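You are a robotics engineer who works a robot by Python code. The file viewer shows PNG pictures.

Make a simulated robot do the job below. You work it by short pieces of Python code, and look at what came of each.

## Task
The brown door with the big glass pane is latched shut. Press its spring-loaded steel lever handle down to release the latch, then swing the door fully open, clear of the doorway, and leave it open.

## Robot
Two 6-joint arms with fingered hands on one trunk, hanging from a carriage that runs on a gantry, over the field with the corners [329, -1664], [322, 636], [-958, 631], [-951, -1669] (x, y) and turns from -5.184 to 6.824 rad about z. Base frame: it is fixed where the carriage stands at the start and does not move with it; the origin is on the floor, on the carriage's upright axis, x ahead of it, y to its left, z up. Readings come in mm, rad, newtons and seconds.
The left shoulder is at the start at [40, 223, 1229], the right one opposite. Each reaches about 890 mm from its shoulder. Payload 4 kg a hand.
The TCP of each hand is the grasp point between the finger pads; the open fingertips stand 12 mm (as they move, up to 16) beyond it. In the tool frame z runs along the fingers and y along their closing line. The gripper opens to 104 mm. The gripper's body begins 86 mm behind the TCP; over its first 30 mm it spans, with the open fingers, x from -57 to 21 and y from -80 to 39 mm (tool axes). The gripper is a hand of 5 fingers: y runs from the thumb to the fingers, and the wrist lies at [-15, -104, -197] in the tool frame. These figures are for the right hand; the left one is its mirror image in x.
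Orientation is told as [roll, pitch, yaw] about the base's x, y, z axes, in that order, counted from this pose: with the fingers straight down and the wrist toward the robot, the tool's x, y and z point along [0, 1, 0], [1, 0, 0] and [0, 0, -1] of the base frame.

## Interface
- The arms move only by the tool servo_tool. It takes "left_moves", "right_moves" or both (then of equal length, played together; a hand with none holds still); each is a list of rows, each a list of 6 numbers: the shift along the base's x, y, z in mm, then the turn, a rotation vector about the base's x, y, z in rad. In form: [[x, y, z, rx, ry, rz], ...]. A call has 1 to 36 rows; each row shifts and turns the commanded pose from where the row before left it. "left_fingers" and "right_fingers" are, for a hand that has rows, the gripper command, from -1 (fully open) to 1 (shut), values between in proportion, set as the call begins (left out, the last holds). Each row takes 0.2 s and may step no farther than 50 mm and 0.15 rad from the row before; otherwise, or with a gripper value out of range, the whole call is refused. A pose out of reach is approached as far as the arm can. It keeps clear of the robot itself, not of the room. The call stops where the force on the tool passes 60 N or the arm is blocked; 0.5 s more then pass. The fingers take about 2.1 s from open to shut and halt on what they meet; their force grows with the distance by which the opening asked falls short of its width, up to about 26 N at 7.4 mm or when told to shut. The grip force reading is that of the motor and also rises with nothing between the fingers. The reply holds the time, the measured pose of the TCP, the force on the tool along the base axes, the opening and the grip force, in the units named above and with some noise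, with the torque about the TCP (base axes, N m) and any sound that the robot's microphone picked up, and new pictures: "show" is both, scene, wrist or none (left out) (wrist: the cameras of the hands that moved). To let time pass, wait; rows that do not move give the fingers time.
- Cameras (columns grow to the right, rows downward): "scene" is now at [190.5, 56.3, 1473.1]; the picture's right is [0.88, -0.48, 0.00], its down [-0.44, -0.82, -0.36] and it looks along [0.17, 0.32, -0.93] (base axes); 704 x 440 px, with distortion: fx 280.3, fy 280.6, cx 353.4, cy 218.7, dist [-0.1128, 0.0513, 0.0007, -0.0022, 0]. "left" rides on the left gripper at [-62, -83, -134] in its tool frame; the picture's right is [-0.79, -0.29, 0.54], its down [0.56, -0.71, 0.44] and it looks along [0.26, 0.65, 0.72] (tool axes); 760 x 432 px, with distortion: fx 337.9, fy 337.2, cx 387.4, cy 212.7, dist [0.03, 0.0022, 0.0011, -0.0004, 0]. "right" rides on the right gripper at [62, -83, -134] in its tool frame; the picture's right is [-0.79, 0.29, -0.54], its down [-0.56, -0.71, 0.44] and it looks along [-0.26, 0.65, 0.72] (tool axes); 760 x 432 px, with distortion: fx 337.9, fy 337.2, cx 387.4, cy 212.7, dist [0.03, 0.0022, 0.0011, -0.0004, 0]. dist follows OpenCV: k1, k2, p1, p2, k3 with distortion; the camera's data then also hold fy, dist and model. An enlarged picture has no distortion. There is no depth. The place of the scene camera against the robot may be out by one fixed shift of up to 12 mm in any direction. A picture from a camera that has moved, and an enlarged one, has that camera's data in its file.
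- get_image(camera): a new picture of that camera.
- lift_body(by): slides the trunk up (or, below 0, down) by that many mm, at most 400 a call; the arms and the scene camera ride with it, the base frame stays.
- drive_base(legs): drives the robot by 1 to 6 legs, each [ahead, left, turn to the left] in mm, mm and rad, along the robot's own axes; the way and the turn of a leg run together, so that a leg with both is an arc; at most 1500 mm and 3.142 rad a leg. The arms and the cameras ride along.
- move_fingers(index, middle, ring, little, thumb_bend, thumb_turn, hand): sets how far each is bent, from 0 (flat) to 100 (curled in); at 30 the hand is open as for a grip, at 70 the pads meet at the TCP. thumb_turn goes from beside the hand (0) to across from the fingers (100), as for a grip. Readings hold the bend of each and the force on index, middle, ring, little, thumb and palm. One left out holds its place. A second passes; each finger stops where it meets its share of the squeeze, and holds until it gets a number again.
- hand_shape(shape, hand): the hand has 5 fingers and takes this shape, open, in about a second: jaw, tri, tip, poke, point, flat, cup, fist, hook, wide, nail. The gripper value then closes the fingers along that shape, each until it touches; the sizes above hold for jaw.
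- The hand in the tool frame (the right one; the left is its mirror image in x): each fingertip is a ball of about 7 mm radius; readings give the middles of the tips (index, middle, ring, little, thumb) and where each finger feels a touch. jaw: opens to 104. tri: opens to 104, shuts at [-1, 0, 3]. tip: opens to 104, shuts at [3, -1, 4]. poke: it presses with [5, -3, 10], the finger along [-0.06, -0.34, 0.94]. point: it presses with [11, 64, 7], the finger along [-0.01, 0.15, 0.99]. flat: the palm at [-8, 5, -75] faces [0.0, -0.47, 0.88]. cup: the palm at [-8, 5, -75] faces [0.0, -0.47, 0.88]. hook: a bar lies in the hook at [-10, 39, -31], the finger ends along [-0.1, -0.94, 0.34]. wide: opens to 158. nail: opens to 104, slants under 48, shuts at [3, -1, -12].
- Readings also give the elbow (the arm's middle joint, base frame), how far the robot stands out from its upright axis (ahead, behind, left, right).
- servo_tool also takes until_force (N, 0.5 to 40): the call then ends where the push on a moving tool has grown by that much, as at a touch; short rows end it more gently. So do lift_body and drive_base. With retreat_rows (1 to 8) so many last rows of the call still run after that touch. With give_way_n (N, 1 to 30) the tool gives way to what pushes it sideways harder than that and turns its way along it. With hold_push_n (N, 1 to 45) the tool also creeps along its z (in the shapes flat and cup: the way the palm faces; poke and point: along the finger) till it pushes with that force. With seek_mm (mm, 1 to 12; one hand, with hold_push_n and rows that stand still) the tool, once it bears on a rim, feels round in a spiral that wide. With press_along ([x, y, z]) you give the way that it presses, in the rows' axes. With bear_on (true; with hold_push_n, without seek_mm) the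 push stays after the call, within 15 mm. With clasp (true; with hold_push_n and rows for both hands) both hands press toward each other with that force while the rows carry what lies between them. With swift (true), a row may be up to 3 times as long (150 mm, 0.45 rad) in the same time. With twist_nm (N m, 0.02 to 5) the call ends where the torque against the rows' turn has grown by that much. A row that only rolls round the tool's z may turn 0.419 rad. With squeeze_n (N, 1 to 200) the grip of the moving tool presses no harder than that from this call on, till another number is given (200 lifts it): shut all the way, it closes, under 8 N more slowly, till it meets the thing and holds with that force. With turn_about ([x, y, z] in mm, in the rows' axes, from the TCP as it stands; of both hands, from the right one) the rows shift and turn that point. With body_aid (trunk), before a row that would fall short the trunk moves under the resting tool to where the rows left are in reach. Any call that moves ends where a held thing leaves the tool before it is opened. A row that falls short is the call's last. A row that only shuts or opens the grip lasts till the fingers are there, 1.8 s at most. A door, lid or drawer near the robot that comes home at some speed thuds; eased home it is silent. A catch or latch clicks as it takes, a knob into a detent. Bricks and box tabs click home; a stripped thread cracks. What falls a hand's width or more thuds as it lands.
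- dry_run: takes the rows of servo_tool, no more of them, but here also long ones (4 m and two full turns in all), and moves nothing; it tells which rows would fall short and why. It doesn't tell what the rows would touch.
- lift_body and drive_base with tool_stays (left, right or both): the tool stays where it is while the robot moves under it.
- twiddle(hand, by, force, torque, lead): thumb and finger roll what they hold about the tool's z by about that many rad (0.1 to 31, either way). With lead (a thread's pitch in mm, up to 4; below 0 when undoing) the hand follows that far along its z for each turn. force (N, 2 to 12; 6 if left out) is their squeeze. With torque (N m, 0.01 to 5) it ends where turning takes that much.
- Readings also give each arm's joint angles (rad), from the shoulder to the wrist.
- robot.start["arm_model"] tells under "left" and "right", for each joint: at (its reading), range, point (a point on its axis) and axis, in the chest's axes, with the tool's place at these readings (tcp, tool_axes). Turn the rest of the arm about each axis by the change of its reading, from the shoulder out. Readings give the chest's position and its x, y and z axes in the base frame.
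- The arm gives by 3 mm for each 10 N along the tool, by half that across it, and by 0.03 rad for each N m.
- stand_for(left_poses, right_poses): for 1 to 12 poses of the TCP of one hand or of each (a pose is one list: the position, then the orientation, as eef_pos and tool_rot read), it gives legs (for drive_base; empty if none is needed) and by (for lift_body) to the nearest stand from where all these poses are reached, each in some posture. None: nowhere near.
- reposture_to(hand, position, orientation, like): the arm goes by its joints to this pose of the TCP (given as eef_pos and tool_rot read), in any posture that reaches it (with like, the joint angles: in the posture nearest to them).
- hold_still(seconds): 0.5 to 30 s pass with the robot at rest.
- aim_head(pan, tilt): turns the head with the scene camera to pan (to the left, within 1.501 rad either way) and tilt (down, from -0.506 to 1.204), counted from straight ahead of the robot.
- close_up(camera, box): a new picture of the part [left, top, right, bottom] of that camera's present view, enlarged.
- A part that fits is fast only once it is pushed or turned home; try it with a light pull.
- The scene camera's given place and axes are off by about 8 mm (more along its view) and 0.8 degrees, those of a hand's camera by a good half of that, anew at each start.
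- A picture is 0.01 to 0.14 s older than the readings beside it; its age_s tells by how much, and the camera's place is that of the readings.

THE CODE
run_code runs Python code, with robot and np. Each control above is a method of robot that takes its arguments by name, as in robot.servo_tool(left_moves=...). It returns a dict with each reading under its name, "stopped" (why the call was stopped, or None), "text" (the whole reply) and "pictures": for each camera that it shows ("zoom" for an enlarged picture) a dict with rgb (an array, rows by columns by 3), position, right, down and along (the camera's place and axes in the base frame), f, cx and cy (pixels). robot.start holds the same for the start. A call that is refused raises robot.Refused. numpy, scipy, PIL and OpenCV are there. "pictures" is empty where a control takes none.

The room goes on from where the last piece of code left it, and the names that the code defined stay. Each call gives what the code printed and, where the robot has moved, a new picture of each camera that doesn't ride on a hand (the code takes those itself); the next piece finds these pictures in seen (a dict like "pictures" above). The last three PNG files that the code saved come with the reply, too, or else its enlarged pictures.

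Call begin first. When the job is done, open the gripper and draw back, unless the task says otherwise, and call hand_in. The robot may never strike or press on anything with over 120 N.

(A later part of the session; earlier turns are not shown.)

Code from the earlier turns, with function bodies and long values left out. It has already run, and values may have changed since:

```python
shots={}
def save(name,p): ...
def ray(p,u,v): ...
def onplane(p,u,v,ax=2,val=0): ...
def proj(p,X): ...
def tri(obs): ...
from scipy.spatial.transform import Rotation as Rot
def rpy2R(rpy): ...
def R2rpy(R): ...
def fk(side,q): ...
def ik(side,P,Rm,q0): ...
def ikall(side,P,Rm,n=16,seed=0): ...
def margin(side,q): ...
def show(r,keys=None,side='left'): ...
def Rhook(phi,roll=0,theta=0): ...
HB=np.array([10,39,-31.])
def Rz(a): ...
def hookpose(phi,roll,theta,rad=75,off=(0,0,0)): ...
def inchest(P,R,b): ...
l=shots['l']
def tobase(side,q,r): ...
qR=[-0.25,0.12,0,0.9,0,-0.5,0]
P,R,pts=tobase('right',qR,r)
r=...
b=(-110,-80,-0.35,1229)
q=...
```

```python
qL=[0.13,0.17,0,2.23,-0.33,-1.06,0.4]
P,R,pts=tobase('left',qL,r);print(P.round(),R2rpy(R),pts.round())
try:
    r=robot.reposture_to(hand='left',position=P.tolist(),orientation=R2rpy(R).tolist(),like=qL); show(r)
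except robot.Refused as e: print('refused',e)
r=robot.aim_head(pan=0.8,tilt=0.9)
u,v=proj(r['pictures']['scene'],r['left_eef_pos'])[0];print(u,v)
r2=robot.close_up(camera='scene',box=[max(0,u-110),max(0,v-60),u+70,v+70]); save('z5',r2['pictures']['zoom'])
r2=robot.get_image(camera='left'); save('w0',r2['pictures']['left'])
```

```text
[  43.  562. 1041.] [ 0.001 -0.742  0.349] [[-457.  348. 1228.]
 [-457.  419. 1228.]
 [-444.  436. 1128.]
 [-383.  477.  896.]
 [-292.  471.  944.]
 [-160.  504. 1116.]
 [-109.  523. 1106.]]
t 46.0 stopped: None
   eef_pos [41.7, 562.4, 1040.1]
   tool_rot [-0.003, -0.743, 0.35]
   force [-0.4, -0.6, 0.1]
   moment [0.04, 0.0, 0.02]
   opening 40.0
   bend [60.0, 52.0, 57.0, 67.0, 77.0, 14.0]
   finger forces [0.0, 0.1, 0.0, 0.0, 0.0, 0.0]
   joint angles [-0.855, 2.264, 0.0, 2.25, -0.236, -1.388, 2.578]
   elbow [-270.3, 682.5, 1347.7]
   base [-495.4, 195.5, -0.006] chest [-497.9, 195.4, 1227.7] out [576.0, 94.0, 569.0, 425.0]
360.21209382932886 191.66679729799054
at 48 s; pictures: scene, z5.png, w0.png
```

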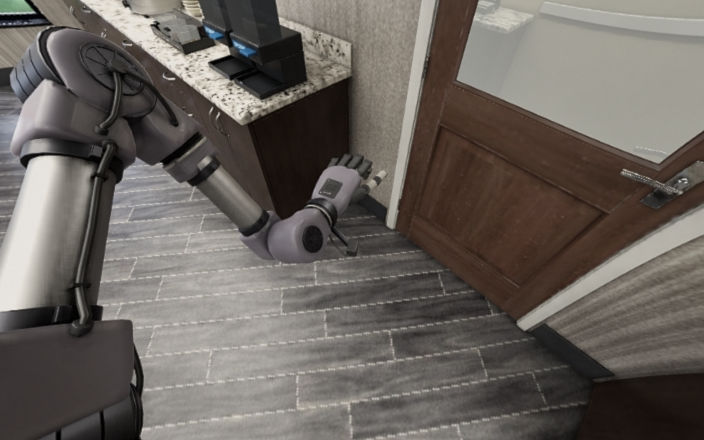

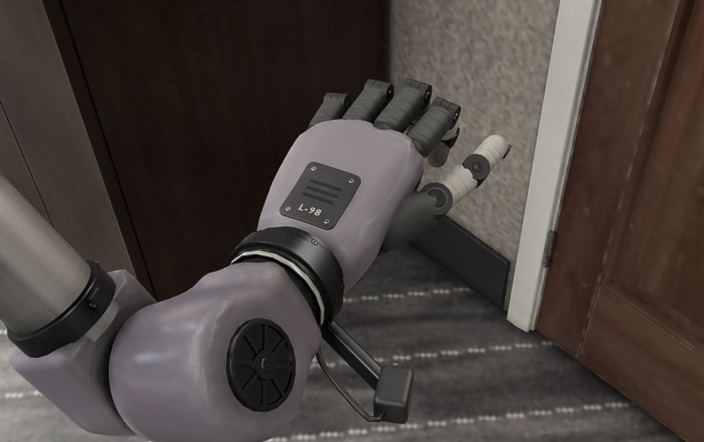

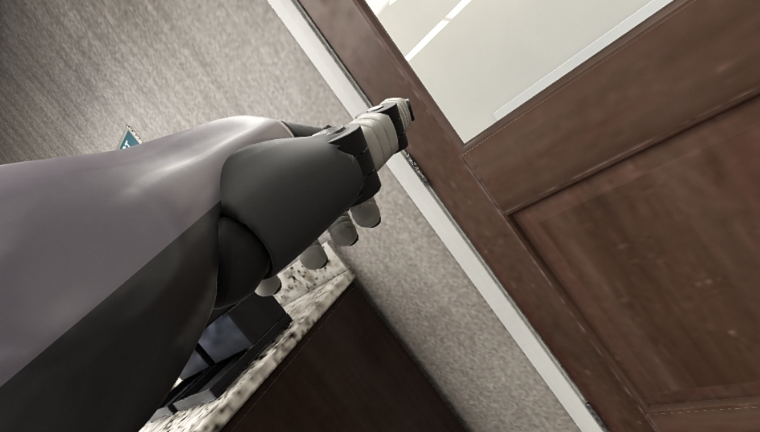

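```python
qL=[0.25,0.25,0,1.77,-0.37,-0.73,0.55]
P,R,pts=tobase('left',qL,r);print(P.round(),R2rpy(R))
for s in ikall('left',fk('left',np.array(qL))[0],fk('left',np.array(qL))[1],n=30): print(s.round(2))
try:
    r=robot.reposture_to(hand='left',position=P.tolist(),orientation=R2rpy(R).tolist(),like=qL); show(r); print(r['text'][:300])
except robot.Refused as e: print('refused',e)
```

```text
[136. 607. 980.] [ 0.038 -0.759  0.328]
[ 0.25  0.25  0.    1.77 -0.37 -0.73  0.55]
[-1.1   2.48  0.    1.81 -0.2  -1.2   2.86]
t 48.9 stopped: None
   eef_pos [135.6, 606.9, 981.3]
   tool_rot [0.042, -0.758, 0.326]
   force [0.6, -0.8, -0.9]
   moment [0.01, 0.02, 0.02]
   opening 40.0
   bend [60.0, 52.0, 57.0, 67.0, 77.0, 14.0]
   finger forces [0.0, 0.1, 0.0, 0.0, 0.0, 0.0]
   joint angles [-1.098, 2.489, 0.0, 1.806, -0.19, -1.199, 2.859]
   elbow [-198.8, 627.9, 1324.3]
   base [-495.5, 195.5, -0.006] chest [-498.0, 195.5, 1227.7] out [669.0, 94.0, 504.0, 425.0]
time: 48.9
left_eef_pos: [135.6, 606.9, 981.3]
left_tool_rot: [0.042, -0.758, 0.326]
left_force: [0.6, -0.8, -0.9]
left_moment: [0.01, 0.02, 0.02]
left_opening: 40.0
left_grip_force: 0.1
left_shape: hook
left_bend: [60.0, 52.0, 57.0, 67.0, 77.0, 14.0]
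left_finger forces: [0.0, 0.1, 0.0, 0.0, 0.0, 0.
at 49 s; pictures: scene
```

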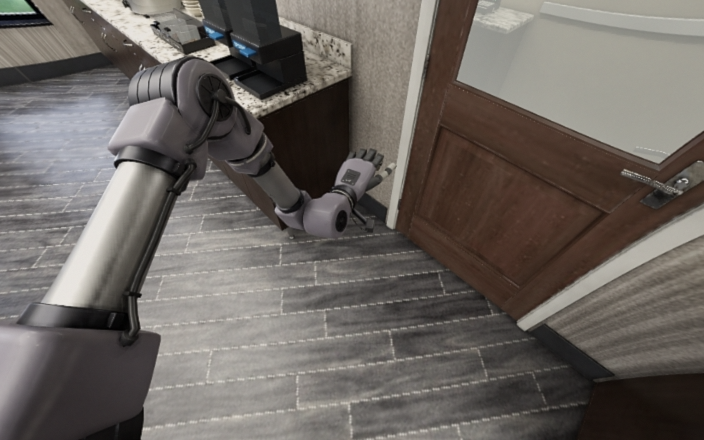

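```python
q0=np.array(r['left_joint angles']);q1=np.array(qL)
for s in np.linspace(0,1,6):
    P,R,pts=tobase('left',q0+(q1-q0)*s,r);print(round(s,1),P.round(),pts[3].round(),pts[5].round())
for s in [0.25,0.5,0.75,1.0]:
    q=q0+(q1-q0)*s
    P,R,pts=tobase('left',q,r)
    try:
        r=robot.reposture_to(hand='left',position=P.tolist(),orientation=R2rpy(R).tolist(),like=q.tolist()); print(q.round(2),r['left_joint angles'],r['stopped'])
    except robot.Refused as e: print('refused',e);break
show(r)
```

```text
0.0 [137. 606. 980.] [-200.  627. 1325.] [ -66.  545. 1051.]
0.2 [  87.  764. 1044.] [-321.  725. 1311.] [ -94.  648. 1107.]
0.4 [  22.  845. 1033.] [-427.  762. 1218.] [-138.  706. 1107.]
0.6 [  2. 837. 978.] [-468.  732. 1083.] [-155.  707. 1070.]
0.8 [ 49. 751. 941.] [-432.  640.  964.] [-126.  650. 1037.]
1.0 [136. 607. 980.] [-345.  503.  912.] [ -67.  546. 1052.]
[-0.76  1.93  0.    1.8  -0.24 -1.08  2.28] [-0.764, 1.93, 0.0, 1.799, -0.236, -1.089, 2.288] None
[-0.42  1.37  0.    1.79 -0.28 -0.96  1.7 ] [-0.375, 1.312, 0.0, 1.789, -0.283, -0.96, 1.632] None
[-0.09  0.81  0.    1.78 -0.32 -0.85  1.13] [-0.084, 0.803, 0.0, 1.777, -0.33, -0.845, 1.122] None
[ 0.25  0.25  0.    1.77 -0.37 -0.73  0.55] [-1.1, 2.487, 0.0, 1.806, -0.194, -1.199, 2.864] None
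t 57.7 stopped: None
   eef_pos [135.7, 607.7, 982.1]
   tool_rot [0.037, -0.758, 0.33]
   force [-0.4, 0.7, -0.7]
   moment [-0.01, 0.0, 0.01]
   opening 40.0
   bend [60.0, 52.0, 57.0, 67.0, 77.0, 14.0]
   finger forces [0.0, 0.0, 0.1, 0.0, 0.1, 0.0]
   joint angles [-1.1, 2.487, 0.0, 1.806, -0.194, -1.199, 2.864]
   elbow [-200.2, 626.8, 1323.9]
   base [-495.5, 195.5, -0.006] chest [-497.7, 195.8, 1229.1] out [668.0, 94.0, 504.0, 425.0]
at 58 s; pictures: scene
```

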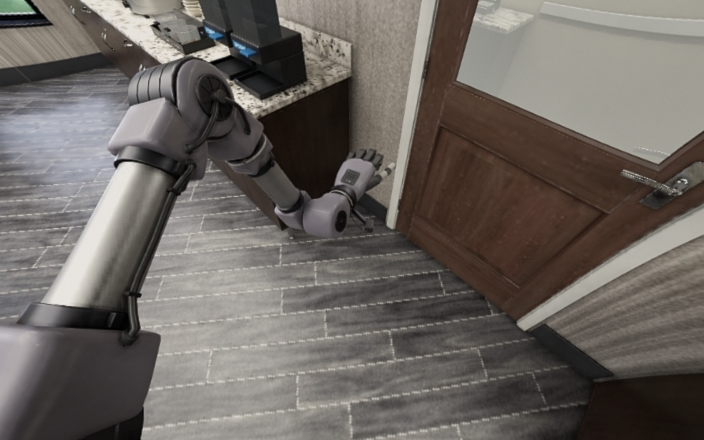

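```python
for s in [0.25,0.5,0.75]:
    q=q0+(q1-q0)*s
    P,R,pts=tobase('left',q,r)
    r=robot.reposture_to(hand='left',position=P.tolist(),orientation=R2rpy(R).tolist(),like=q.tolist()); print(q.round(2),r['left_joint angles'],r['stopped'])
def cur(r,side='left'): return np.array(r[side+'_eef_pos']),rpy2R(r[side+'_tool_rot'])
def rows_between(P0,R0_,P1,R1,step=25,astep=0.07):
    rv=Rot.from_matrix(R1@R0_.T).as_rotvec();d=P1-P0
    n=int(max(1,np.ceil(np.linalg.norm(d)/step),np.ceil(np.linalg.norm(rv)/astep)))
    return [np.r_[d/n,rv/n].tolist()]*n
P1,R1,_=tobase('left',q1,r)
rows=rows_between(*cur(r),P1,R1)
print(robot.dry_run(left_moves=rows)['text'])
```

```text
[-0.76  1.93  0.    1.8  -0.24 -1.08  2.28] [-0.757, 1.925, 0.0, 1.798, -0.237, -1.079, 2.279] None
[-0.42  1.37  0.    1.79 -0.28 -0.96  1.7 ] [-0.45, 1.401, 0.0, 1.789, -0.272, -0.97, 1.744] None
[-0.09  0.81  0.    1.78 -0.32 -0.85  1.13] [-0.08, 0.803, 0.0, 1.778, -0.325, -0.852, 1.119] None
every row is in reach
left fingertips at the last pose, as now bent (base frame): [[153.0, 602.0, 1016.0], [153.0, 623.0, 1014.0], [140.0, 638.0, 1014.0], [117.0, 650.0, 1018.0], [161.0, 562.0, 1043.0]]
at 63 s; pictures: scene
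```

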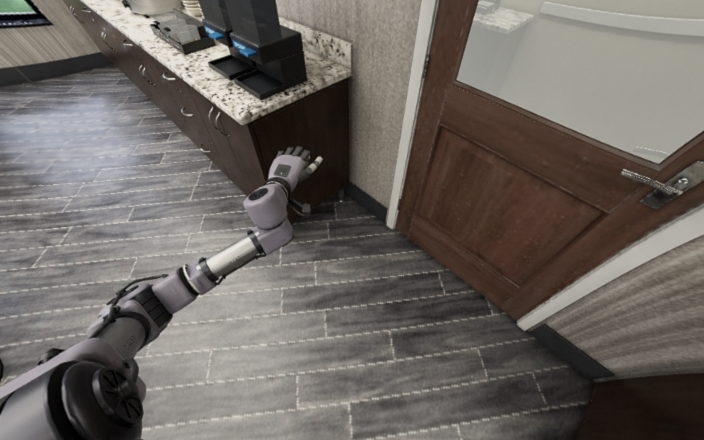

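```python
r=robot.servo_tool(left_moves=rows); show(r)
def path_rows(poses,start,step=25,astep=0.07):
    rows=[];P,R=start
    for P1,R1 in poses:
        rows+=rows_between(P,R,P1,R1,step,astep);P,R=P1,R1
    return rows
# try the press in chest coordinates, as if at stand b
def asif(PR,b,r):
    P,R=inchest(*PR,b);C=np.array(r['chest axes']).T
    return C@P+np.array(r['chest position']),C@R
ps=[asif(hookpose(0.75,ro,th,off=off),b,r) for ro,th,off in [(0,0,(-100,0,70)),(0,0,(0,0,70)),(0,0,(0,0,0)),(0.4,0,(0,0,0)),(0.9,0,(0,0,0)),(0.9,0.08,(0,0,0)),(0,0.08,(0,0,0))]]
print(robot.dry_run(left_moves=path_rows(ps,cur(r),50,0.15))['text'])
```

```text
t 64.9 stopped: None
   eef_pos [137.7, 603.5, 981.0]
   tool_rot [0.038, -0.756, 0.324]
   force [-0.7, 0.1, -0.8]
   moment [-0.01, 0.0, 0.0]
   opening 40.0
   bend [60.0, 52.0, 57.0, 67.0, 77.0, 14.0]
   finger forces [0.0, 0.0, 0.0, 0.1, 0.0, 0.1]
   joint angles [0.257, 0.243, 0.0, 1.766, -0.367, -0.733, 0.538]
   elbow [-344.9, 499.3, 913.2]
   base [-495.5, 195.5, -0.006] chest [-497.3, 195.0, 1227.9] out [670.0, 94.0, 468.0, 425.0]
every row is in reach
left fingertips at the last pose, as now bent (base frame): [[91.0, 580.0, 1010.0], [94.0, 600.0, 1007.0], [81.0, 616.0, 1007.0], [59.0, 630.0, 1011.0], [96.0, 540.0, 1038.0]]
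at 65 s; pictures: scene
```

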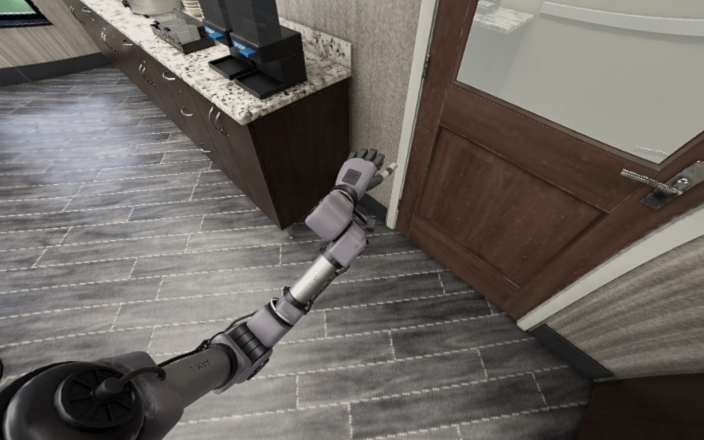

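```python
r=robot.servo_tool(left_moves=path_rows([asif(hookpose(0.75,0,0,off=(-110,0,60)),b,r)],cur(r))); 
def drive_to(x,y,hd,r,turn_first=True,**kw):
    bx,by,bh=r['robot x, y, heading'];legs=[]
    dh=hd-bh;h=bh
    if turn_first and abs(dh)>0.01: legs.append([0,0,dh]);h=hd
    d=Rz(-h)@np.array([x-bx,y-by,0])
    if np.linalg.norm(d)>2: legs.append([d[0],d[1],0])
    if not turn_first and abs(dh)>0.01: legs.append([0,0,dh])
    return robot.drive_base(legs=[[float(v) for v in l] for l in legs],**kw)
r=robot.aim_head(pan=0.55,tilt=0.7)
r=drive_to(-110,-80,-0.35,r); show(r)
r2=robot.get_image(camera='left'); save('w1',r2['pictures']['left'])
r2=robot.get_image(camera='scene');u,v=proj(r2['pictures']['scene'],[610,70,1040])[0]
r2=robot.close_up(camera='scene',box=[u-80,v-50,u+80,v+50]); save('z6',r2['pictures']['zoom'])
```

```text
t 72.5 stopped: None
   eef_pos [522.3, 81.0, 1034.0]
   tool_rot [0.002, -0.753, -0.003]
   force [0.2, -0.3, 0.5]
   moment [0.03, -0.02, 0.02]
   opening 40.0
   bend [60.0, 52.0, 57.0, 67.0, 77.0, 14.0]
   finger forces [0.0, 0.1, 0.1, 0.1, 0.0, 0.0]
   joint angles [0.087, 0.18, 0.0, 2.241, -0.342, -1.025, 0.424]
   elbow [84.2, 150.1, 893.7]
   base [-107.0, -80.2, -0.348] chest [-105.3, -81.5, 1228.7] out [569.0, 94.0, 427.0, 425.0]
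at 73 s; pictures: scene, w1.png, z6.png
```

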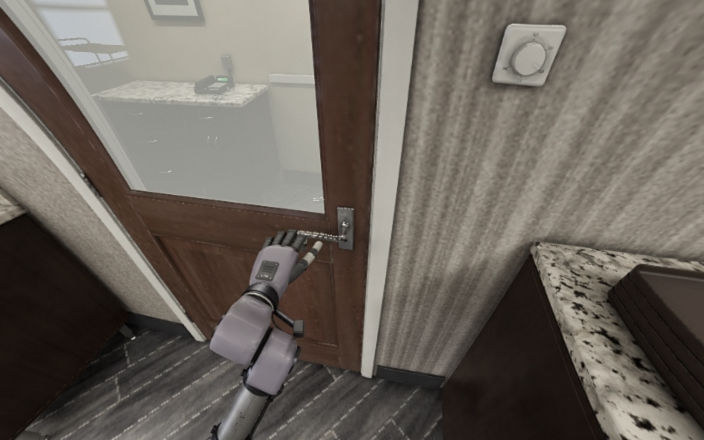

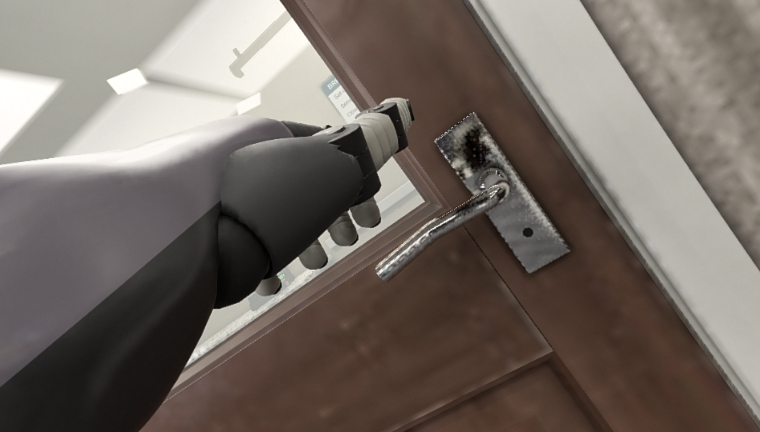

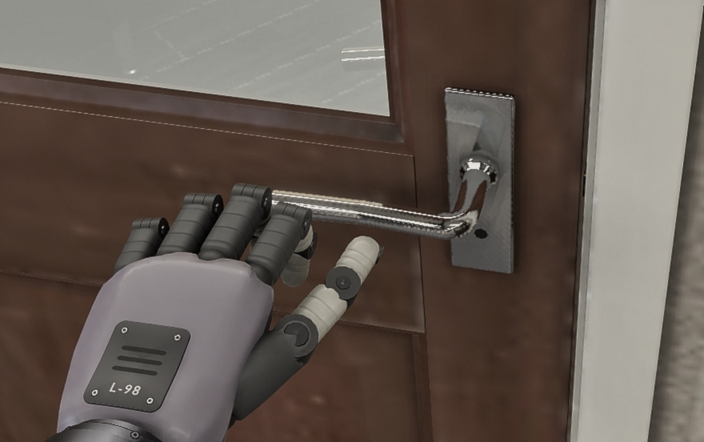

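```python
def wzoom(name,X,w=130,hh=82,cam='left'):
    p=robot.get_image(camera=cam)['pictures'][cam];u,v=proj(p,X)[0]
    Hh,W=p['rgb'].shape[:2]
    u=min(max(u,w),W-w);v=min(max(v,hh),Hh-hh)
    save(name,robot.close_up(camera=cam,box=[u-w,v-hh,u+w,v+hh])['pictures']['zoom'])
wzoom('w2',[660,50,1015],150,94)
r=robot.servo_tool(left_moves=[[5,25,10,0,0,0]]*4)
wzoom('w3',[660,50,1015],150,94)
r=robot.servo_tool(left_moves=[[0,-30,5,0,0,0]]*5)
wzoom('w4',[660,50,1015],150,94); show(r)
```

```text
t 76.4 stopped: None
   eef_pos [540.1, 26.8, 1099.9]
   tool_rot [0.002, -0.753, -0.003]
   force [0.9, 0.9, 1.0]
   moment [0.01, 0.01, 0.02]
   opening 40.0
   bend [60.0, 52.0, 57.0, 67.0, 77.0, 14.0]
   finger forces [0.0, 0.0, 0.1, 0.0, 0.0, 0.0]
   joint angles [-0.714, 2.543, 0.0, 2.288, 0.01, -1.342, 2.693]
   elbow [270.9, 224.7, 1422.9]
   base [-106.7, -80.5, -0.348] chest [-105.4, -80.9, 1229.1] out [605.0, 94.0, 493.0, 425.0]
at 76 s; pictures: scene, w2.png, w3.png, w4.png
```

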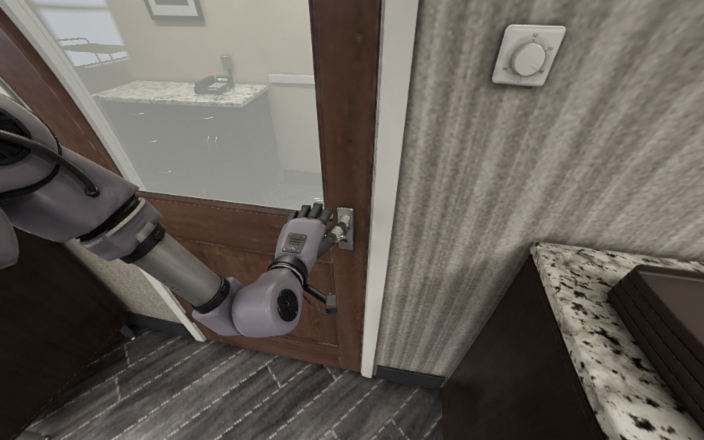

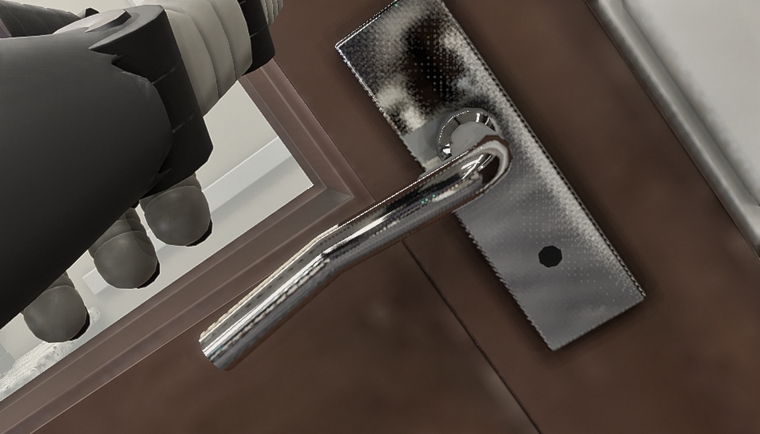

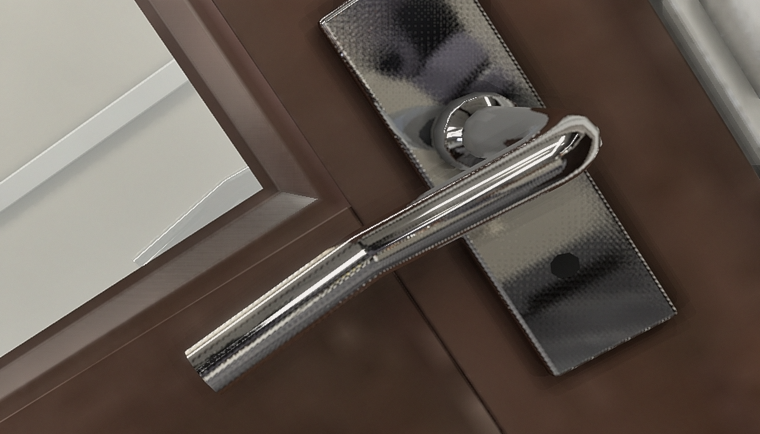

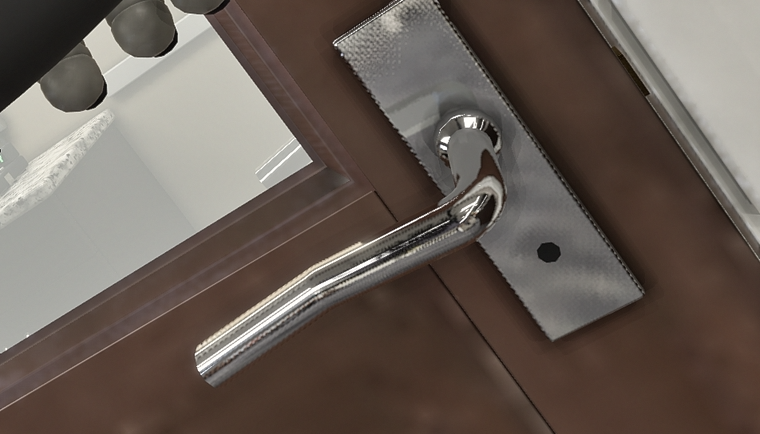

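```python
w2,w3,w4=shots['w2'],shots['w3'],shots['w4']
print('plate TL',tri([(w2,336,45),(w3,320,22),(w4,334,42)]))
print('plate BL',tri([(w2,553,350),(w3,557,376),(w4,552,341)]))
print('plate BR',tri([(w2,645,296),(w3,677,313),(w4,644,294)]))
print('keyhole',tri([(w2,550,256),(w3,565,265),(w4,548,252)]))
print('tip',tri([(w2,213,355),(w3,201,372),(w4,205,368)]))
print('kink',tri([(w2,328,252),(w3,361,259),(w4,316,290)]))
print('glass',tri([(w2,314,186),(w3,263,189),(w4,313,162)]))
print('rail',tri([(w2,373,200),(w3,352,206),(w4,373,189)]))
print('rose',tri([(w2,470,140),(w3,476,133),(w4,469,143)]))
print('bend',tri([(w2,487,168),(w3,570,149),(w4,478,207)]))
```

```text
plate TL (array([ 680.7,   28.6, 1076.9]), [0.7, 0.4, 0.5])
plate BL (array([678.6,  28.9, 927.9]), [1.0, 0.6, 0.7])
plate BR (array([678.4, -11.2, 928.3]), [1.0, 0.5, 0.6])
keyhole (array([677.3,   9. , 962.3]), [0.8, 0.5, 0.6])
tip (array([ 627.1,  125.1, 1015.1]), [1.4, 0.8, 1.0])
kink (array([ 622.5,   69.9, 1022.8]), [2.5, 1.1, 1.5])
glass (array([ 697.3,   70.4, 1035. ]), [0.7, 0.5, 0.5])
rail (array([ 681.5,   51.9, 1017.9]), [0.9, 0.7, 0.2])
rose (array([ 677.6,    8.9, 1016.9]), [1.3, 1.0, 1.2])
bend (array([ 629. ,   11. , 1016.3]), [0.9, 0.2, 0.7])
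at 76 s; pictures: none, as the robot has not moved
```

```python
S=np.array([626,9,1017.]);H=np.array([680,860,0.])
r=drive_to(-350,-60,-0.348,r)
q0=np.array(r['left_joint angles']);q1=np.array([0.25,0.25,0,1.77,-0.37,-0.73,0.55])
for s in [0.25,0.5,0.75]:
    q=q0+(q1-q0)*s
    P,R,pts=tobase('left',q,r);print(P.round())
    r=robot.reposture_to(hand='left',position=P.tolist(),orientation=R2rpy(R).tolist(),like=q.tolist()); print(q.round(2),r['left_joint angles'],r['stopped'])
P1,R1,_=tobase('left',q1,r)
r=robot.servo_tool(left_moves=rows_between(*cur(r),P1,R1)); show(r)
for b in [(-110,-80,-0.35,1229),(-150,-60,-0.3,1229),(-150,-60,-0.3,1180),(-170,-80,-0.25,1180)]:
  q=np.array([0.2,0.19,0,1.85,-0.33,-0.74,0.48]);print(b)
  for roll,th,off in [(0,0,(-60,0,50)),(0,0,(0,0,50)),(0,0,(0,0,0)),(0.8,0,(0,0,0)),(0.8,0.08,(0,0,0)),(0,0.08,(0,0,0)),(0,0.2,(0,0,0))]:
    q,e=ik('left',*inchest(*hookpose(0.75,roll,th,off=off),b),q);print('  ',roll,th,off,q.round(2),round(e,4))
```

```text
[ 340.  193. 1149.]
[-0.47  1.97  0.    2.16 -0.08 -1.19  2.16] [-0.466, 1.958, 0.0, 2.154, -0.089, -1.176, 2.15] None
[ 347.  288. 1113.]
[-0.23  1.4   0.    2.03 -0.18 -1.04  1.62] [-0.215, 1.377, 0.0, 2.026, -0.178, -1.026, 1.595] None
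[ 360.  270. 1028.]
[ 0.01  0.82  0.    1.9  -0.28 -0.88  1.09] [-0.756, 1.866, 0.0, 1.881, -0.335, -1.038, 2.389] None
t 85.3 stopped: None
   eef_pos [385.3, 113.5, 981.9]
   tool_rot [0.049, -0.755, -0.027]
   force [-0.4, -0.2, 0.9]
   moment [0.01, 0.03, 0.0]
   opening 40.0
   bend [60.0, 52.0, 57.0, 67.0, 77.0, 14.0]
   finger forces [0.1, 0.1, 0.0, 0.0, 0.1, 0.0]
   joint angles [-1.094, 2.484, 0.0, 1.806, -0.197, -1.19, 2.854]
   elbow [75.0, 251.3, 1327.4]
   base [-351.0, -57.8, -0.351] chest [-349.3, -57.3, 1229.3] out [669.0, 94.0, 505.0, 425.0]
(-110, -80, -0.35, 1229)
   0 0 (-60, 0, 50) [ 0.16  0.17  0.    2.07 -0.35 -0.93  0.45] 0.0
   0 0 (0, 0, 50) [ 0.3   0.21  0.    1.86 -0.32 -0.86  0.47] 0.0
   0 0 (0, 0, 0) [ 0.23  0.2   0.    1.77 -0.4  -0.71  0.56] 0.0
   0.8 0 (0, 0, 0) [ 0.18  0.15  0.    1.62 -0.44 -0.42  1.38] 0.0
   0.8 0.08 (0, 0, 0) [-0.02  0.19  0.    1.88 -0.28 -0.45  1.26] 0.0
   0 0.08 (0, 0, 0) [ 0.04  0.26  0.    2.01 -0.3  -0.74  0.53] 0.0
   0 0.2 (0, 0, 0) [-0.33  0.52  0.    2.26 -0.34 -0.66  0.82] 0.0
(-150, -60, -0.3, 1229)
   0 0 (-60, 0, 50) [ 0.32  0.03  0.    1.88 -0.37 -0.86  0.33] 0.0
   0 0 (0, 0, 50) [ 0.47  0.08  0.    1.64 -0.36 -0.77  0.38] 0.0
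   0 0 (0, 0, 0) [ 0.4   0.08  0.    1.55 -0.44 -0.63  0.48] 0.0
   0.8 0 (0, 0, 0) [ 0.36  0.05  0.    1.41 -0.44 -0.36  1.29] 0.0
   0.8 0.08 (0, 0, 0) [ 0.16  0.07  0.    1.72 -0.17 -0.45  1.04] 0.0
   0 0.08 (0, 0, 0) [ 0.22  0.11  0.    1.83 -0.27 -0.7   0.35] 0.0
   0 0.2 (0, 0, 0) [-0.07  0.25  0.    2.17 -0.1  -0.73  0.34] 0.0
(-150, -60, -0.3, 1180)
   0 0 (-60, 0, 50) [ 0.42  0.03  0.    1.94 -0.33 -1.    0.26] 0.0
   0 0 (0, 0, 50) [ 0.54  0.08  0.    1.7  -0.31 -0.9   0.31] 0.0
   0 0 (0, 0, 0) [ 0.46  0.08  0.    1.64 -0.36 -0.77  0.38] 0.0
   0.8 0 (0, 0, 0) [ 0.39  0.05  0.    1.54 -0.31 -0.51  1.14] 0.0
   0.8 0.08 (0, 0, 0) [ 0.21  0.07  0.    1.84 -0.12 -0.61  0.99] 0.0
   0 0.08 (0, 0, 0) [ 0.3   0.11  0.    1.92 -0.22 -0.86  0.28] 0.0
   0 0.2 (0, 0, 0) [ 0.01  0.28  0.    2.26 -0.05 -0.9   0.33] 0.0
(-170, -80, -0.25, 1180)
   0 0 (-60, 0, 50) [ 0.48  0.03  0.    1.84 -0.28 -0.95  0.23] 0.0
   0 0 (0, 0, 50) [ 0.61  0.07  0.    1.59 -0.27 -0.84  0.27] 0.0
   0 0 (0, 0, 0) [ 0.54  0.07  0.    1.52 -0.31 -0.71  0.34] 0.0
   0.8 0 (0, 0, 0) [ 0.47  0.04  0.    1.43 -0.22 -0.47  1.06] 0.0
   0.8 0.08 (0, 0, 0) [ 0.29  0.07  0.    1.75 -0.03 -0.59  0.9 ] 0.0
   0 0.08 (0, 0, 0) [ 0.37  0.11  0.    1.82 -0.15 -0.82  0.23] 0.0
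   0 0.2 (0, 0, 0) [ 0.1   0.28  0.    2.18  0.04 -0.88  0.26] 0.0
at 85 s; pictures: scene
```

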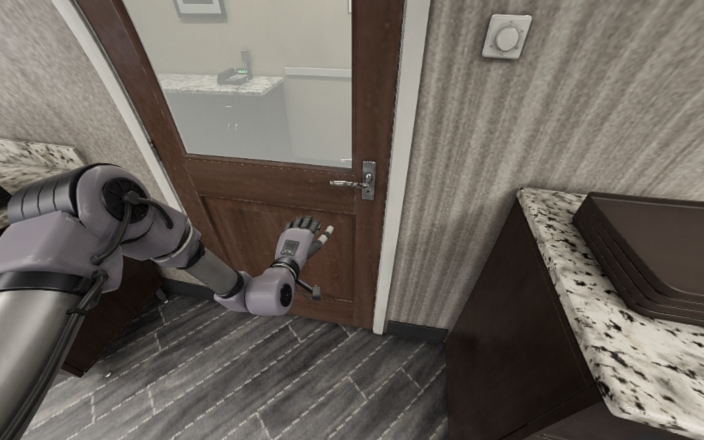

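```python
def repost(q,side='left'):
    global r
    q=np.array(q,float);P,R,pts=tobase(side,q,r)
    r=robot.reposture_to(hand=side,position=P.tolist(),orientation=R2rpy(R).tolist(),like=q.tolist()); print(q.round(2),r[side+'_joint angles'],r['stopped'])
repost([-0.76,1.93,0,1.8,-0.24,-1.08,2.28])
repost([-0.42,1.37,0,1.79,-0.28,-0.96,1.7])
for q in ([-0.09,0.81,0,1.78,-0.32,-0.85,1.13],[-0.2,1.0,0,1.6,-0.32,-0.85,1.3],[0,0.8,0,1.5,-0.32,-0.85,1.1]):
    repost(q)
    if r['left_joint angles'][1]<1.2: break
if r['left_joint angles'][1]<1.2:
    b=(-150,-60,-0.3,1229)
    r=robot.servo_tool(left_moves=path_rows([asif(hookpose(0.75,0,0),b,r),asif(hookpose(0.75,0,0,off=(-70,0,55)),b,r)],cur(r)))
show(r)
```

```text
[-0.76  1.93  0.    1.8  -0.24 -1.08  2.28] [-0.757, 1.927, 0.0, 1.794, -0.243, -1.073, 2.283] None
[-0.42  1.37  0.    1.79 -0.28 -0.96  1.7 ] [-0.429, 1.386, 0.0, 1.787, -0.281, -0.962, 1.719] None
[-0.09  0.81  0.    1.78 -0.32 -0.85  1.13] [-0.087, 0.803, 0.0, 1.777, -0.321, -0.846, 1.127] None
t 94.4 stopped: None
   eef_pos [356.7, 44.9, 1025.4]
   tool_rot [0.001, -0.75, -0.042]
   force [0.6, -0.8, -1.0]
   moment [-0.01, -0.02, -0.01]
   opening 40.0
   bend [60.0, 52.0, 57.0, 67.0, 77.0, 14.0]
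   finger forces [0.0, 0.1, 0.0, 0.1, 0.0, 0.1]
   joint angles [0.319, 0.03, 0.0, 1.915, -0.372, -0.888, 0.323]
   elbow [-106.7, 98.1, 915.3]
   base [-351.0, -57.8, -0.351] chest [-349.6, -58.6, 1229.8] out [666.0, 94.0, 398.0, 425.0]
at 94 s; pictures: scene
```

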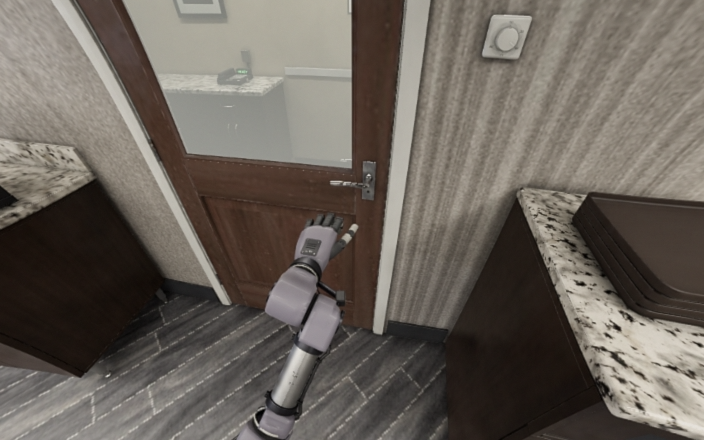

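```python
r=drive_to(-150,-60,-0.3,r); show(r)
RAD=83
r=robot.servo_tool(left_moves=path_rows([hookpose(0.75,0,0,RAD,off=(-40,0,48))],cur(r),15)); 
r=robot.servo_tool(left_moves=path_rows([hookpose(0.75,0,0,RAD,off=(10,0,45))],cur(r),10),until_force=5); show(r)
print(hookpose(0.75,0,0,RAD,off=(10,0,45))[0])
def tips(r,side='left'):
    P,R=cur(r,side);return (np.array(r[side+'_fingertips'])@R.T+P).round()
print(tips(r))
wzoom('w5',[640,70,1030],150,94); wzoom('z7',[630,70,1030],64,40,cam='scene')
```

```text
t 96.7 stopped: None
   eef_pos [551.9, 80.6, 1025.1]
   tool_rot [-0.001, -0.749, 0.01]
   force [0.0, -0.6, 0.0]
   moment [0.02, -0.01, -0.01]
   opening 40.0
   bend [60.0, 52.0, 57.0, 67.0, 77.0, 14.0]
   finger forces [0.0, 0.0, 0.0, 0.1, 0.1, 0.1]
   joint angles [0.319, 0.03, 0.0, 1.915, -0.372, -0.888, 0.323]
   elbow [87.6, 113.5, 913.0]
   base [-151.3, -58.4, -0.293] chest [-149.0, -58.9, 1229.4] out [666.0, 94.0, 398.0, 425.0]
t 100.7 stopped: None
   eef_pos [628.2, 84.8, 1012.7]
   tool_rot [-0.001, -0.75, 0.002]
   force [0.2, 0.4, 0.7]
   moment [0.02, 0.02, 0.04]
   opening 40.0
   bend [60.0, 52.0, 57.0, 67.0, 77.0, 14.0]
   finger forces [0.1, 0.0, 0.0, 0.1, 0.0, 0.0]
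   joint angles [0.471, 0.103, 0.0, 1.602, -0.34, -0.738, 0.394]
   elbow [139.9, 122.2, 936.8]
   base [-150.8, -58.4, -0.293] chest [-148.7, -58.9, 1229.4] out [737.0, 94.0, 425.0, 425.0]
[ 628.595   82.    1012.734]
[[ 641.   76. 1047.]
 [ 649.   95. 1045.]
 [ 641.  114. 1045.]
 [ 623.  133. 1049.]
 [ 635.   35. 1076.]]
at 101 s; pictures: scene, w5.png, z7.png
```

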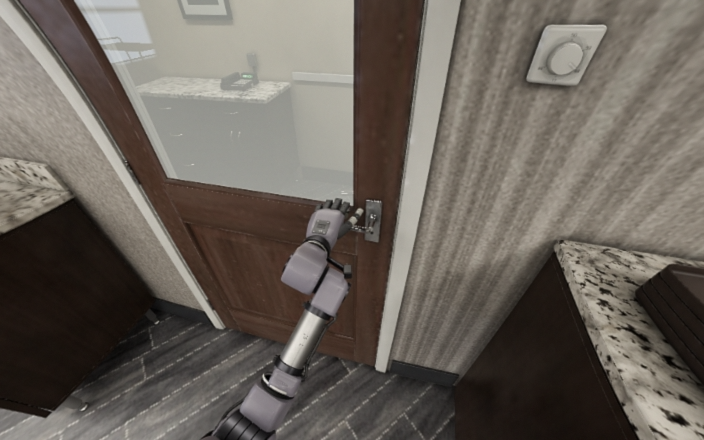

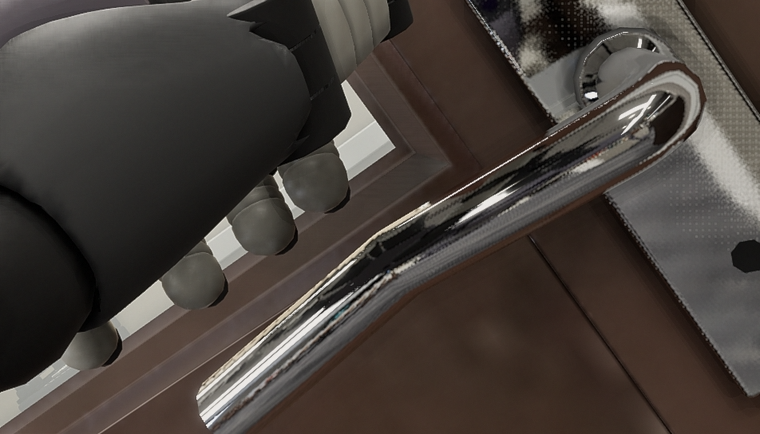

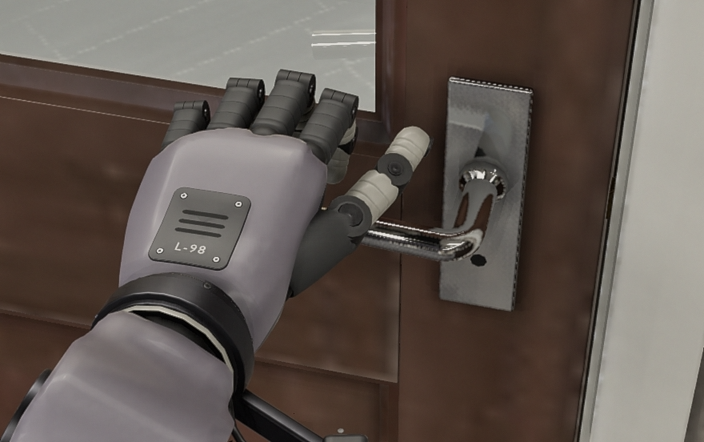

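```python
r=robot.servo_tool(left_moves=path_rows([hookpose(0.75,0,0,RAD-2,off=(15,0,35)),hookpose(0.75,0,0,RAD-2,off=(15,0,15)),hookpose(0.75,0,0,RAD-2,off=(8,0,0))],cur(r),4),until_force=3); show(r)
print(tips(r)); P,R=cur(r); print('hook centre',(P+R@HB).round())
wzoom('w5',[640,70,1020],150,94); wzoom('z7',[630,70,1020],64,40,cam='scene')
```

```text
t 104.0 stopped: stopped in row 14 (left hand): the force on the tool changed by as much as was asked; the commanded pose now lies on the row's line, as far along as the tool got
   eef_pos [629.0, 78.0, 973.4]
   tool_rot [0.0, -0.747, -0.003]
   force [2.6, 0.4, 2.3]
   moment [0.05, 0.02, -0.05]
   opening 40.0
   bend [60.0, 52.0, 57.0, 67.0, 77.0, 13.0]
   finger forces [0.1, 0.1, 3.2, 0.0, 0.1, 0.0]
   joint angles [0.433, 0.082, 0.0, 1.517, -0.419, -0.625, 0.468]
   elbow [127.9, 120.5, 933.1]
   base [-150.8, -58.4, -0.293] chest [-148.4, -59.2, 1230.6] out [741.0, 94.0, 418.0, 425.0]
   >> left_touch: [-, -, [29.0, 27.4, -17.6], -, -]
[[ 642.   69. 1008.]
 [ 650.   88. 1006.]
 [ 642.  107. 1006.]
 [ 624.  127. 1010.]
 [ 637.   29. 1038.]]
hook centre [ 637.   88. 1023.]
at 104 s; pictures: scene, w5.png, z7.png
```

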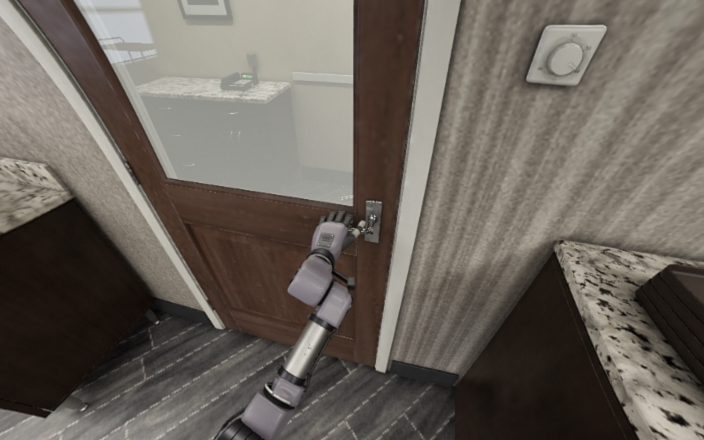

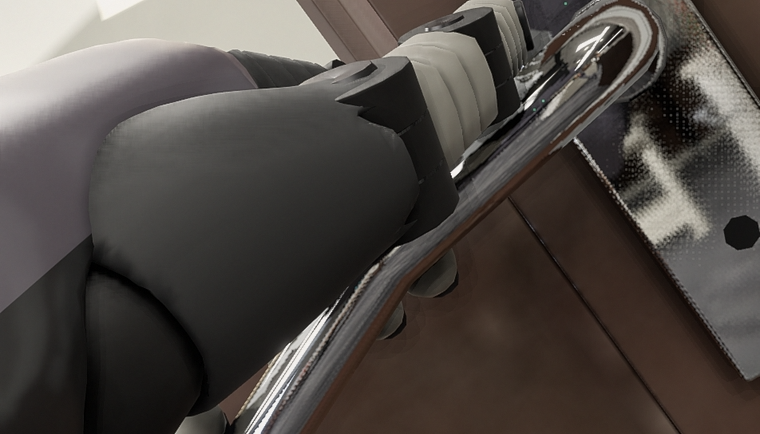

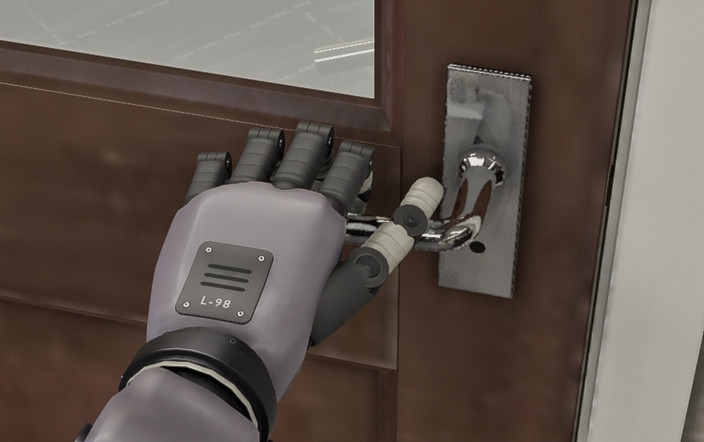

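```python
r=robot.servo_tool(left_moves=[[3,0,0,0,0,0]]*2+[[0,0,0,0,0,0]]*2); show(r)
r=robot.servo_tool(left_moves=[[0,0,-3,0,0,0]]*3+[[0,0,0,0,0,0]]*2,until_force=4); show(r)
print(tips(r)); P,R=cur(r); print('hook centre',(P+R@HB).round())
wzoom('w5',[640,70,1020],150,94); wzoom('z7',[630,70,1020],64,40,cam='scene')
```

```text
t 105.3 stopped: None
   eef_pos [632.2, 76.5, 971.7]
   tool_rot [0.002, -0.751, -0.001]
   force [-0.2, 0.3, 1.3]
   moment [-0.01, 0.01, 0.0]
   opening 39.7
   bend [60.0, 52.0, 59.0, 67.0, 74.0, 13.0]
   finger forces [0.0, 0.0, 0.3, 0.8, 0.8, 0.0]
   joint angles [0.443, 0.087, 0.0, 1.497, -0.424, -0.613, 0.478]
   elbow [131.7, 120.9, 935.4]
   base [-150.8, -58.4, -0.293] chest [-148.8, -59.3, 1230.6] out [744.0, 94.0, 420.0, 425.0]
   >> left_touch: [-, -, -, [43.5, 18.9, -24.8], [-44.2, 28.1, -45.6]]
t 106.6 stopped: stopped in row 4 (left hand): the force on the tool changed by as much as was asked; the commanded pose now lies on the row's line, as far along as the tool got
   eef_pos [632.5, 76.2, 971.6]
   tool_rot [-0.009, -0.752, 0.005]
   force [-0.5, 0.7, 4.0]
   moment [-0.23, 0.01, -0.06]
   opening 39.8
   bend [60.0, 52.0, 58.0, 67.0, 77.0, 15.0]
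   finger forces [0.0, 0.0, 0.3, 0.0, 4.3, 0.1]
   joint angles [0.442, 0.087, 0.0, 1.496, -0.424, -0.609, 0.485]
   elbow [130.2, 121.8, 933.2]
   base [-150.8, -58.4, -0.293] chest [-148.6, -59.1, 1230.6] out [745.0, 94.0, 420.0, 424.0]
   >> left_touch: [-, -, -, -, [-45.9, 31.4, -42.0]]
[[ 645.   68. 1006.]
 [ 653.   86. 1004.]
 [ 644.  106. 1004.]
 [ 627.  125. 1007.]
 [ 639.   28. 1034.]]
hook centre [ 640.   87. 1021.]
at 107 s; pictures: scene, w5.png, z7.png
```

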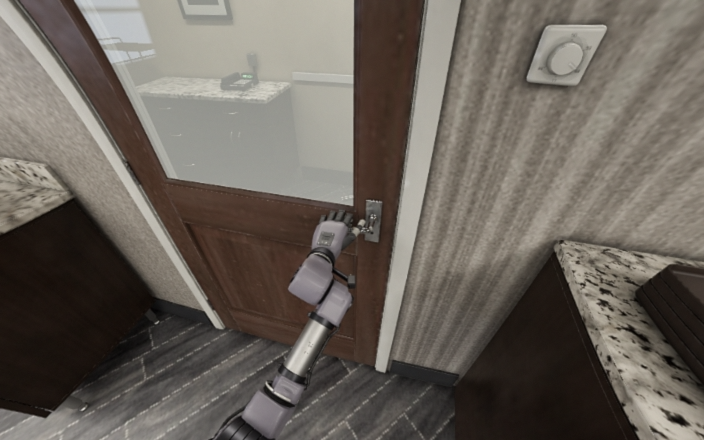

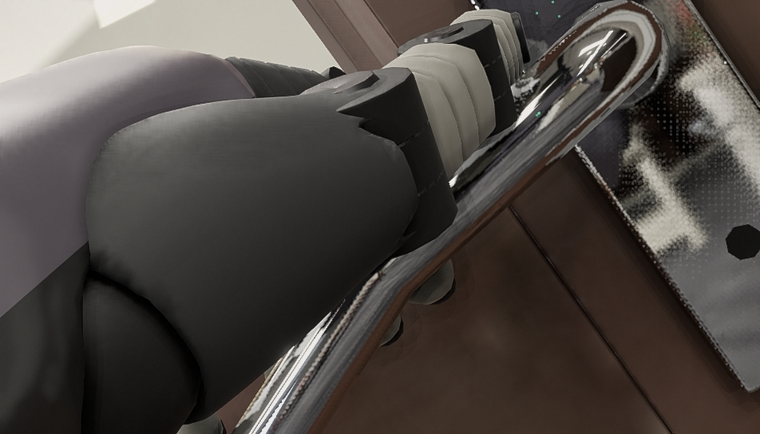

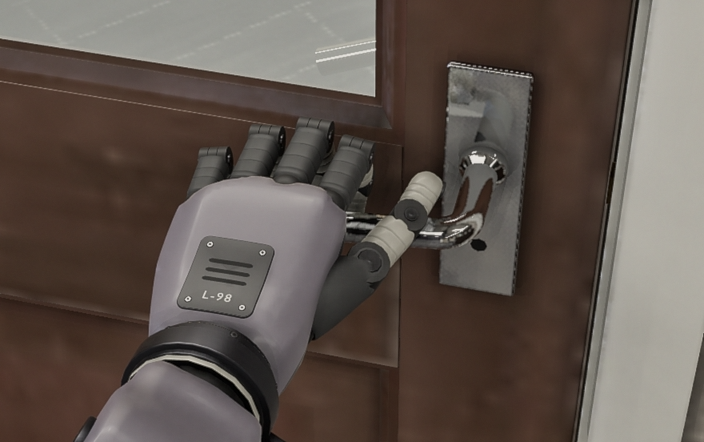

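```python
r=robot.servo_tool(left_moves=[[0,0,5,0,0,0]]*11); 
r=robot.servo_tool(left_moves=[[-15,0,0,0,0,0]]*4); show(r)
def rel(r):
    R=Rhook(0.75);return ((np.array(r['left_fingertips'])-HB)@R.T).round()
print(rel(r))
wzoom('z7',[630,70,1020],64,40,cam='scene')
for kw in [dict(thumb_turn=0),dict(thumb_bend=50),dict(thumb_bend=25),dict(little=50)]:
    r=robot.move_fingers(hand='left',**kw); print(kw,r['left_bend'],r['left_shape']);print(rel(r))
wzoom('z8',[600,70,1060],64,40,cam='scene')
```

```text
t 110.5 stopped: None
   eef_pos [572.8, 78.7, 1022.6]
   tool_rot [0.001, -0.751, 0.0]
   force [0.6, 0.5, 0.5]
   moment [-0.02, -0.03, 0.0]
   opening 39.8
   bend [60.0, 52.0, 58.0, 67.0, 78.0, 14.0]
   finger forces [0.0, 0.0, 0.1, 0.0, 0.0, 0.0]
   joint angles [0.367, 0.049, 0.0, 1.836, -0.354, -0.857, 0.333]
   elbow [103.9, 113.5, 920.4]
   base [-150.8, -58.4, -0.293] chest [-148.8, -59.2, 1230.6] out [687.0, 94.0, 402.0, 425.0]
[[  5. -18. -15.]
 [ 13.   0. -17.]
 [  5.  19. -17.]
 [-13.  38. -11.]
 [ -1. -59.  14.]]
{'thumb_turn': 0} [60.0, 52.0, 58.0, 67.0, 76.0, 0.0] fingers
[[  5. -18. -15.]
 [ 13.   0. -17.]
 [  5.  19. -17.]
 [-13.  38. -11.]
 [ -2. -61.  22.]]
{'thumb_bend': 50} [60.0, 52.0, 58.0, 67.0, 72.0, 0.0] fingers
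[[  5. -18. -15.]
 [ 13.   0. -17.]
 [  5.  19. -17.]
 [-13.  38. -11.]
 [-34. -98.   7.]]
{'thumb_bend': 25} [60.0, 52.0, 58.0, 67.0, 23.0, 0.0] fingers
[[   5.  -18.  -15.]
 [  13.    0.  -17.]
 [   5.   19.  -17.]
 [ -13.   38.  -11.]
 [ -87. -118.  -11.]]
{'little': 50} [60.0, 52.0, 58.0, 71.0, 7.0, 0.0] fingers
[[   5.  -18.  -15.]
 [  13.    0.  -17.]
 [   5.   19.  -17.]
 [ -14.   35.  -25.]
 [ -87. -118.  -11.]]
at 115 s; pictures: scene, z7.png, z8.png
```

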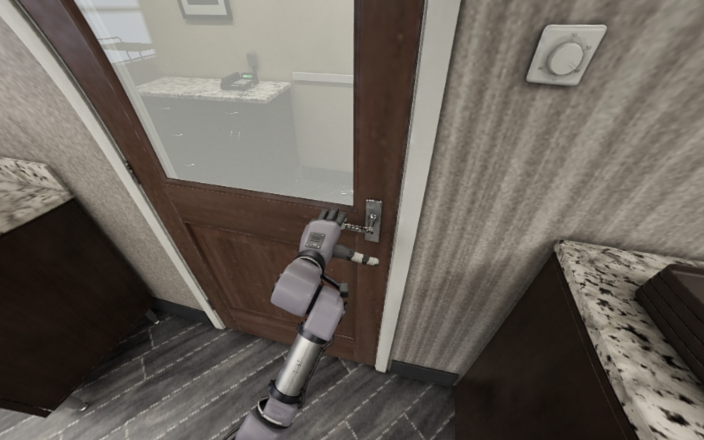

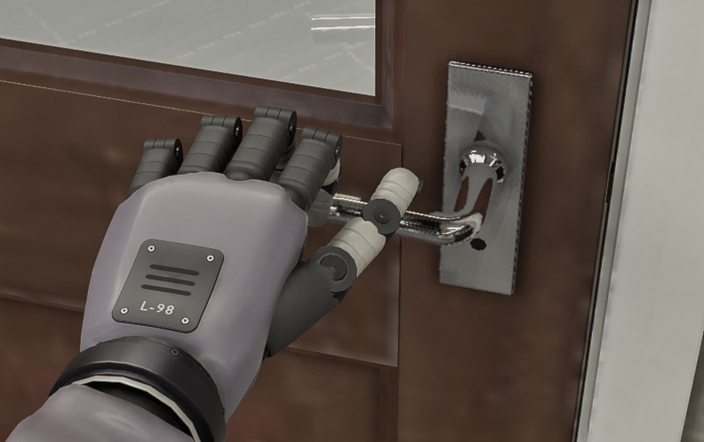

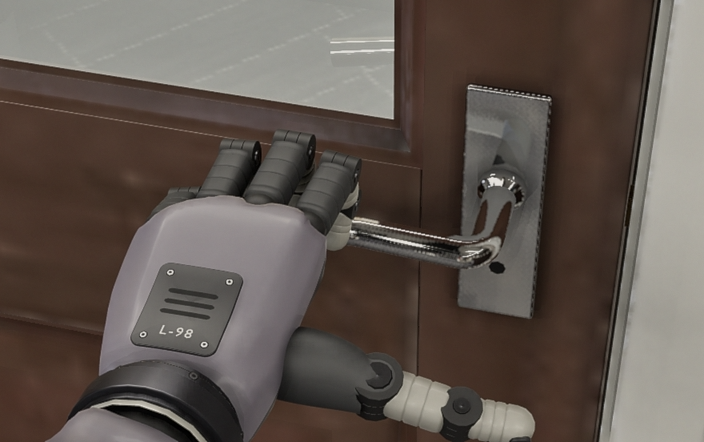

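```python
r=robot.move_fingers(hand='left',little=30); print(rel(r))
S=np.array([628,9,1017.])
r=robot.servo_tool(left_moves=path_rows([hookpose(0.75,0,0,RAD,off=(14,0,45))],cur(r),10),until_force=4)
r=robot.servo_tool(left_moves=path_rows([hookpose(0.75,0,0,RAD,off=(15,0,10)),hookpose(0.75,0,0,RAD,off=(10,0,-2))],cur(r),4),until_force=3); show(r)
print(tips(r)); P,R=cur(r); print('hook centre',(P+R@HB).round())
wzoom('w5',[640,70,1020],150,94); wzoom('z7',[630,70,1020],64,40,cam='scene')
```

```text
[[   5.  -18.  -15.]
 [  13.    0.  -17.]
 [   5.   19.  -17.]
 [   7.   40.  -16.]
 [ -87. -118.  -11.]]
t 122.4 stopped: None
   eef_pos [629.8, 79.7, 967.8]
   tool_rot [0.0, -0.751, 0.0]
   force [-0.8, 0.1, 0.2]
   moment [0.02, 0.01, -0.02]
   opening 120.3
   bend [60.0, 52.0, 58.0, 30.0, 7.0, 0.0]
   finger forces [0.0, 0.0, 0.4, 0.2, 0.0, 0.0]
   joint angles [0.426, 0.094, 0.0, 1.508, -0.421, -0.609, 0.485]
   elbow [125.0, 122.6, 928.5]
   base [-150.8, -58.4, -0.293] chest [-148.7, -59.2, 1230.6] out [740.0, 94.0, 431.0, 425.0]
[[ 642.   71. 1002.]
 [ 650.   90. 1000.]
 [ 642.  109. 1000.]
 [ 657.  135. 1018.]
 [ 551.  -29. 1006.]]
hook centre [ 637.   90. 1017.]
at 122 s; pictures: scene, w5.png, z7.png
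```

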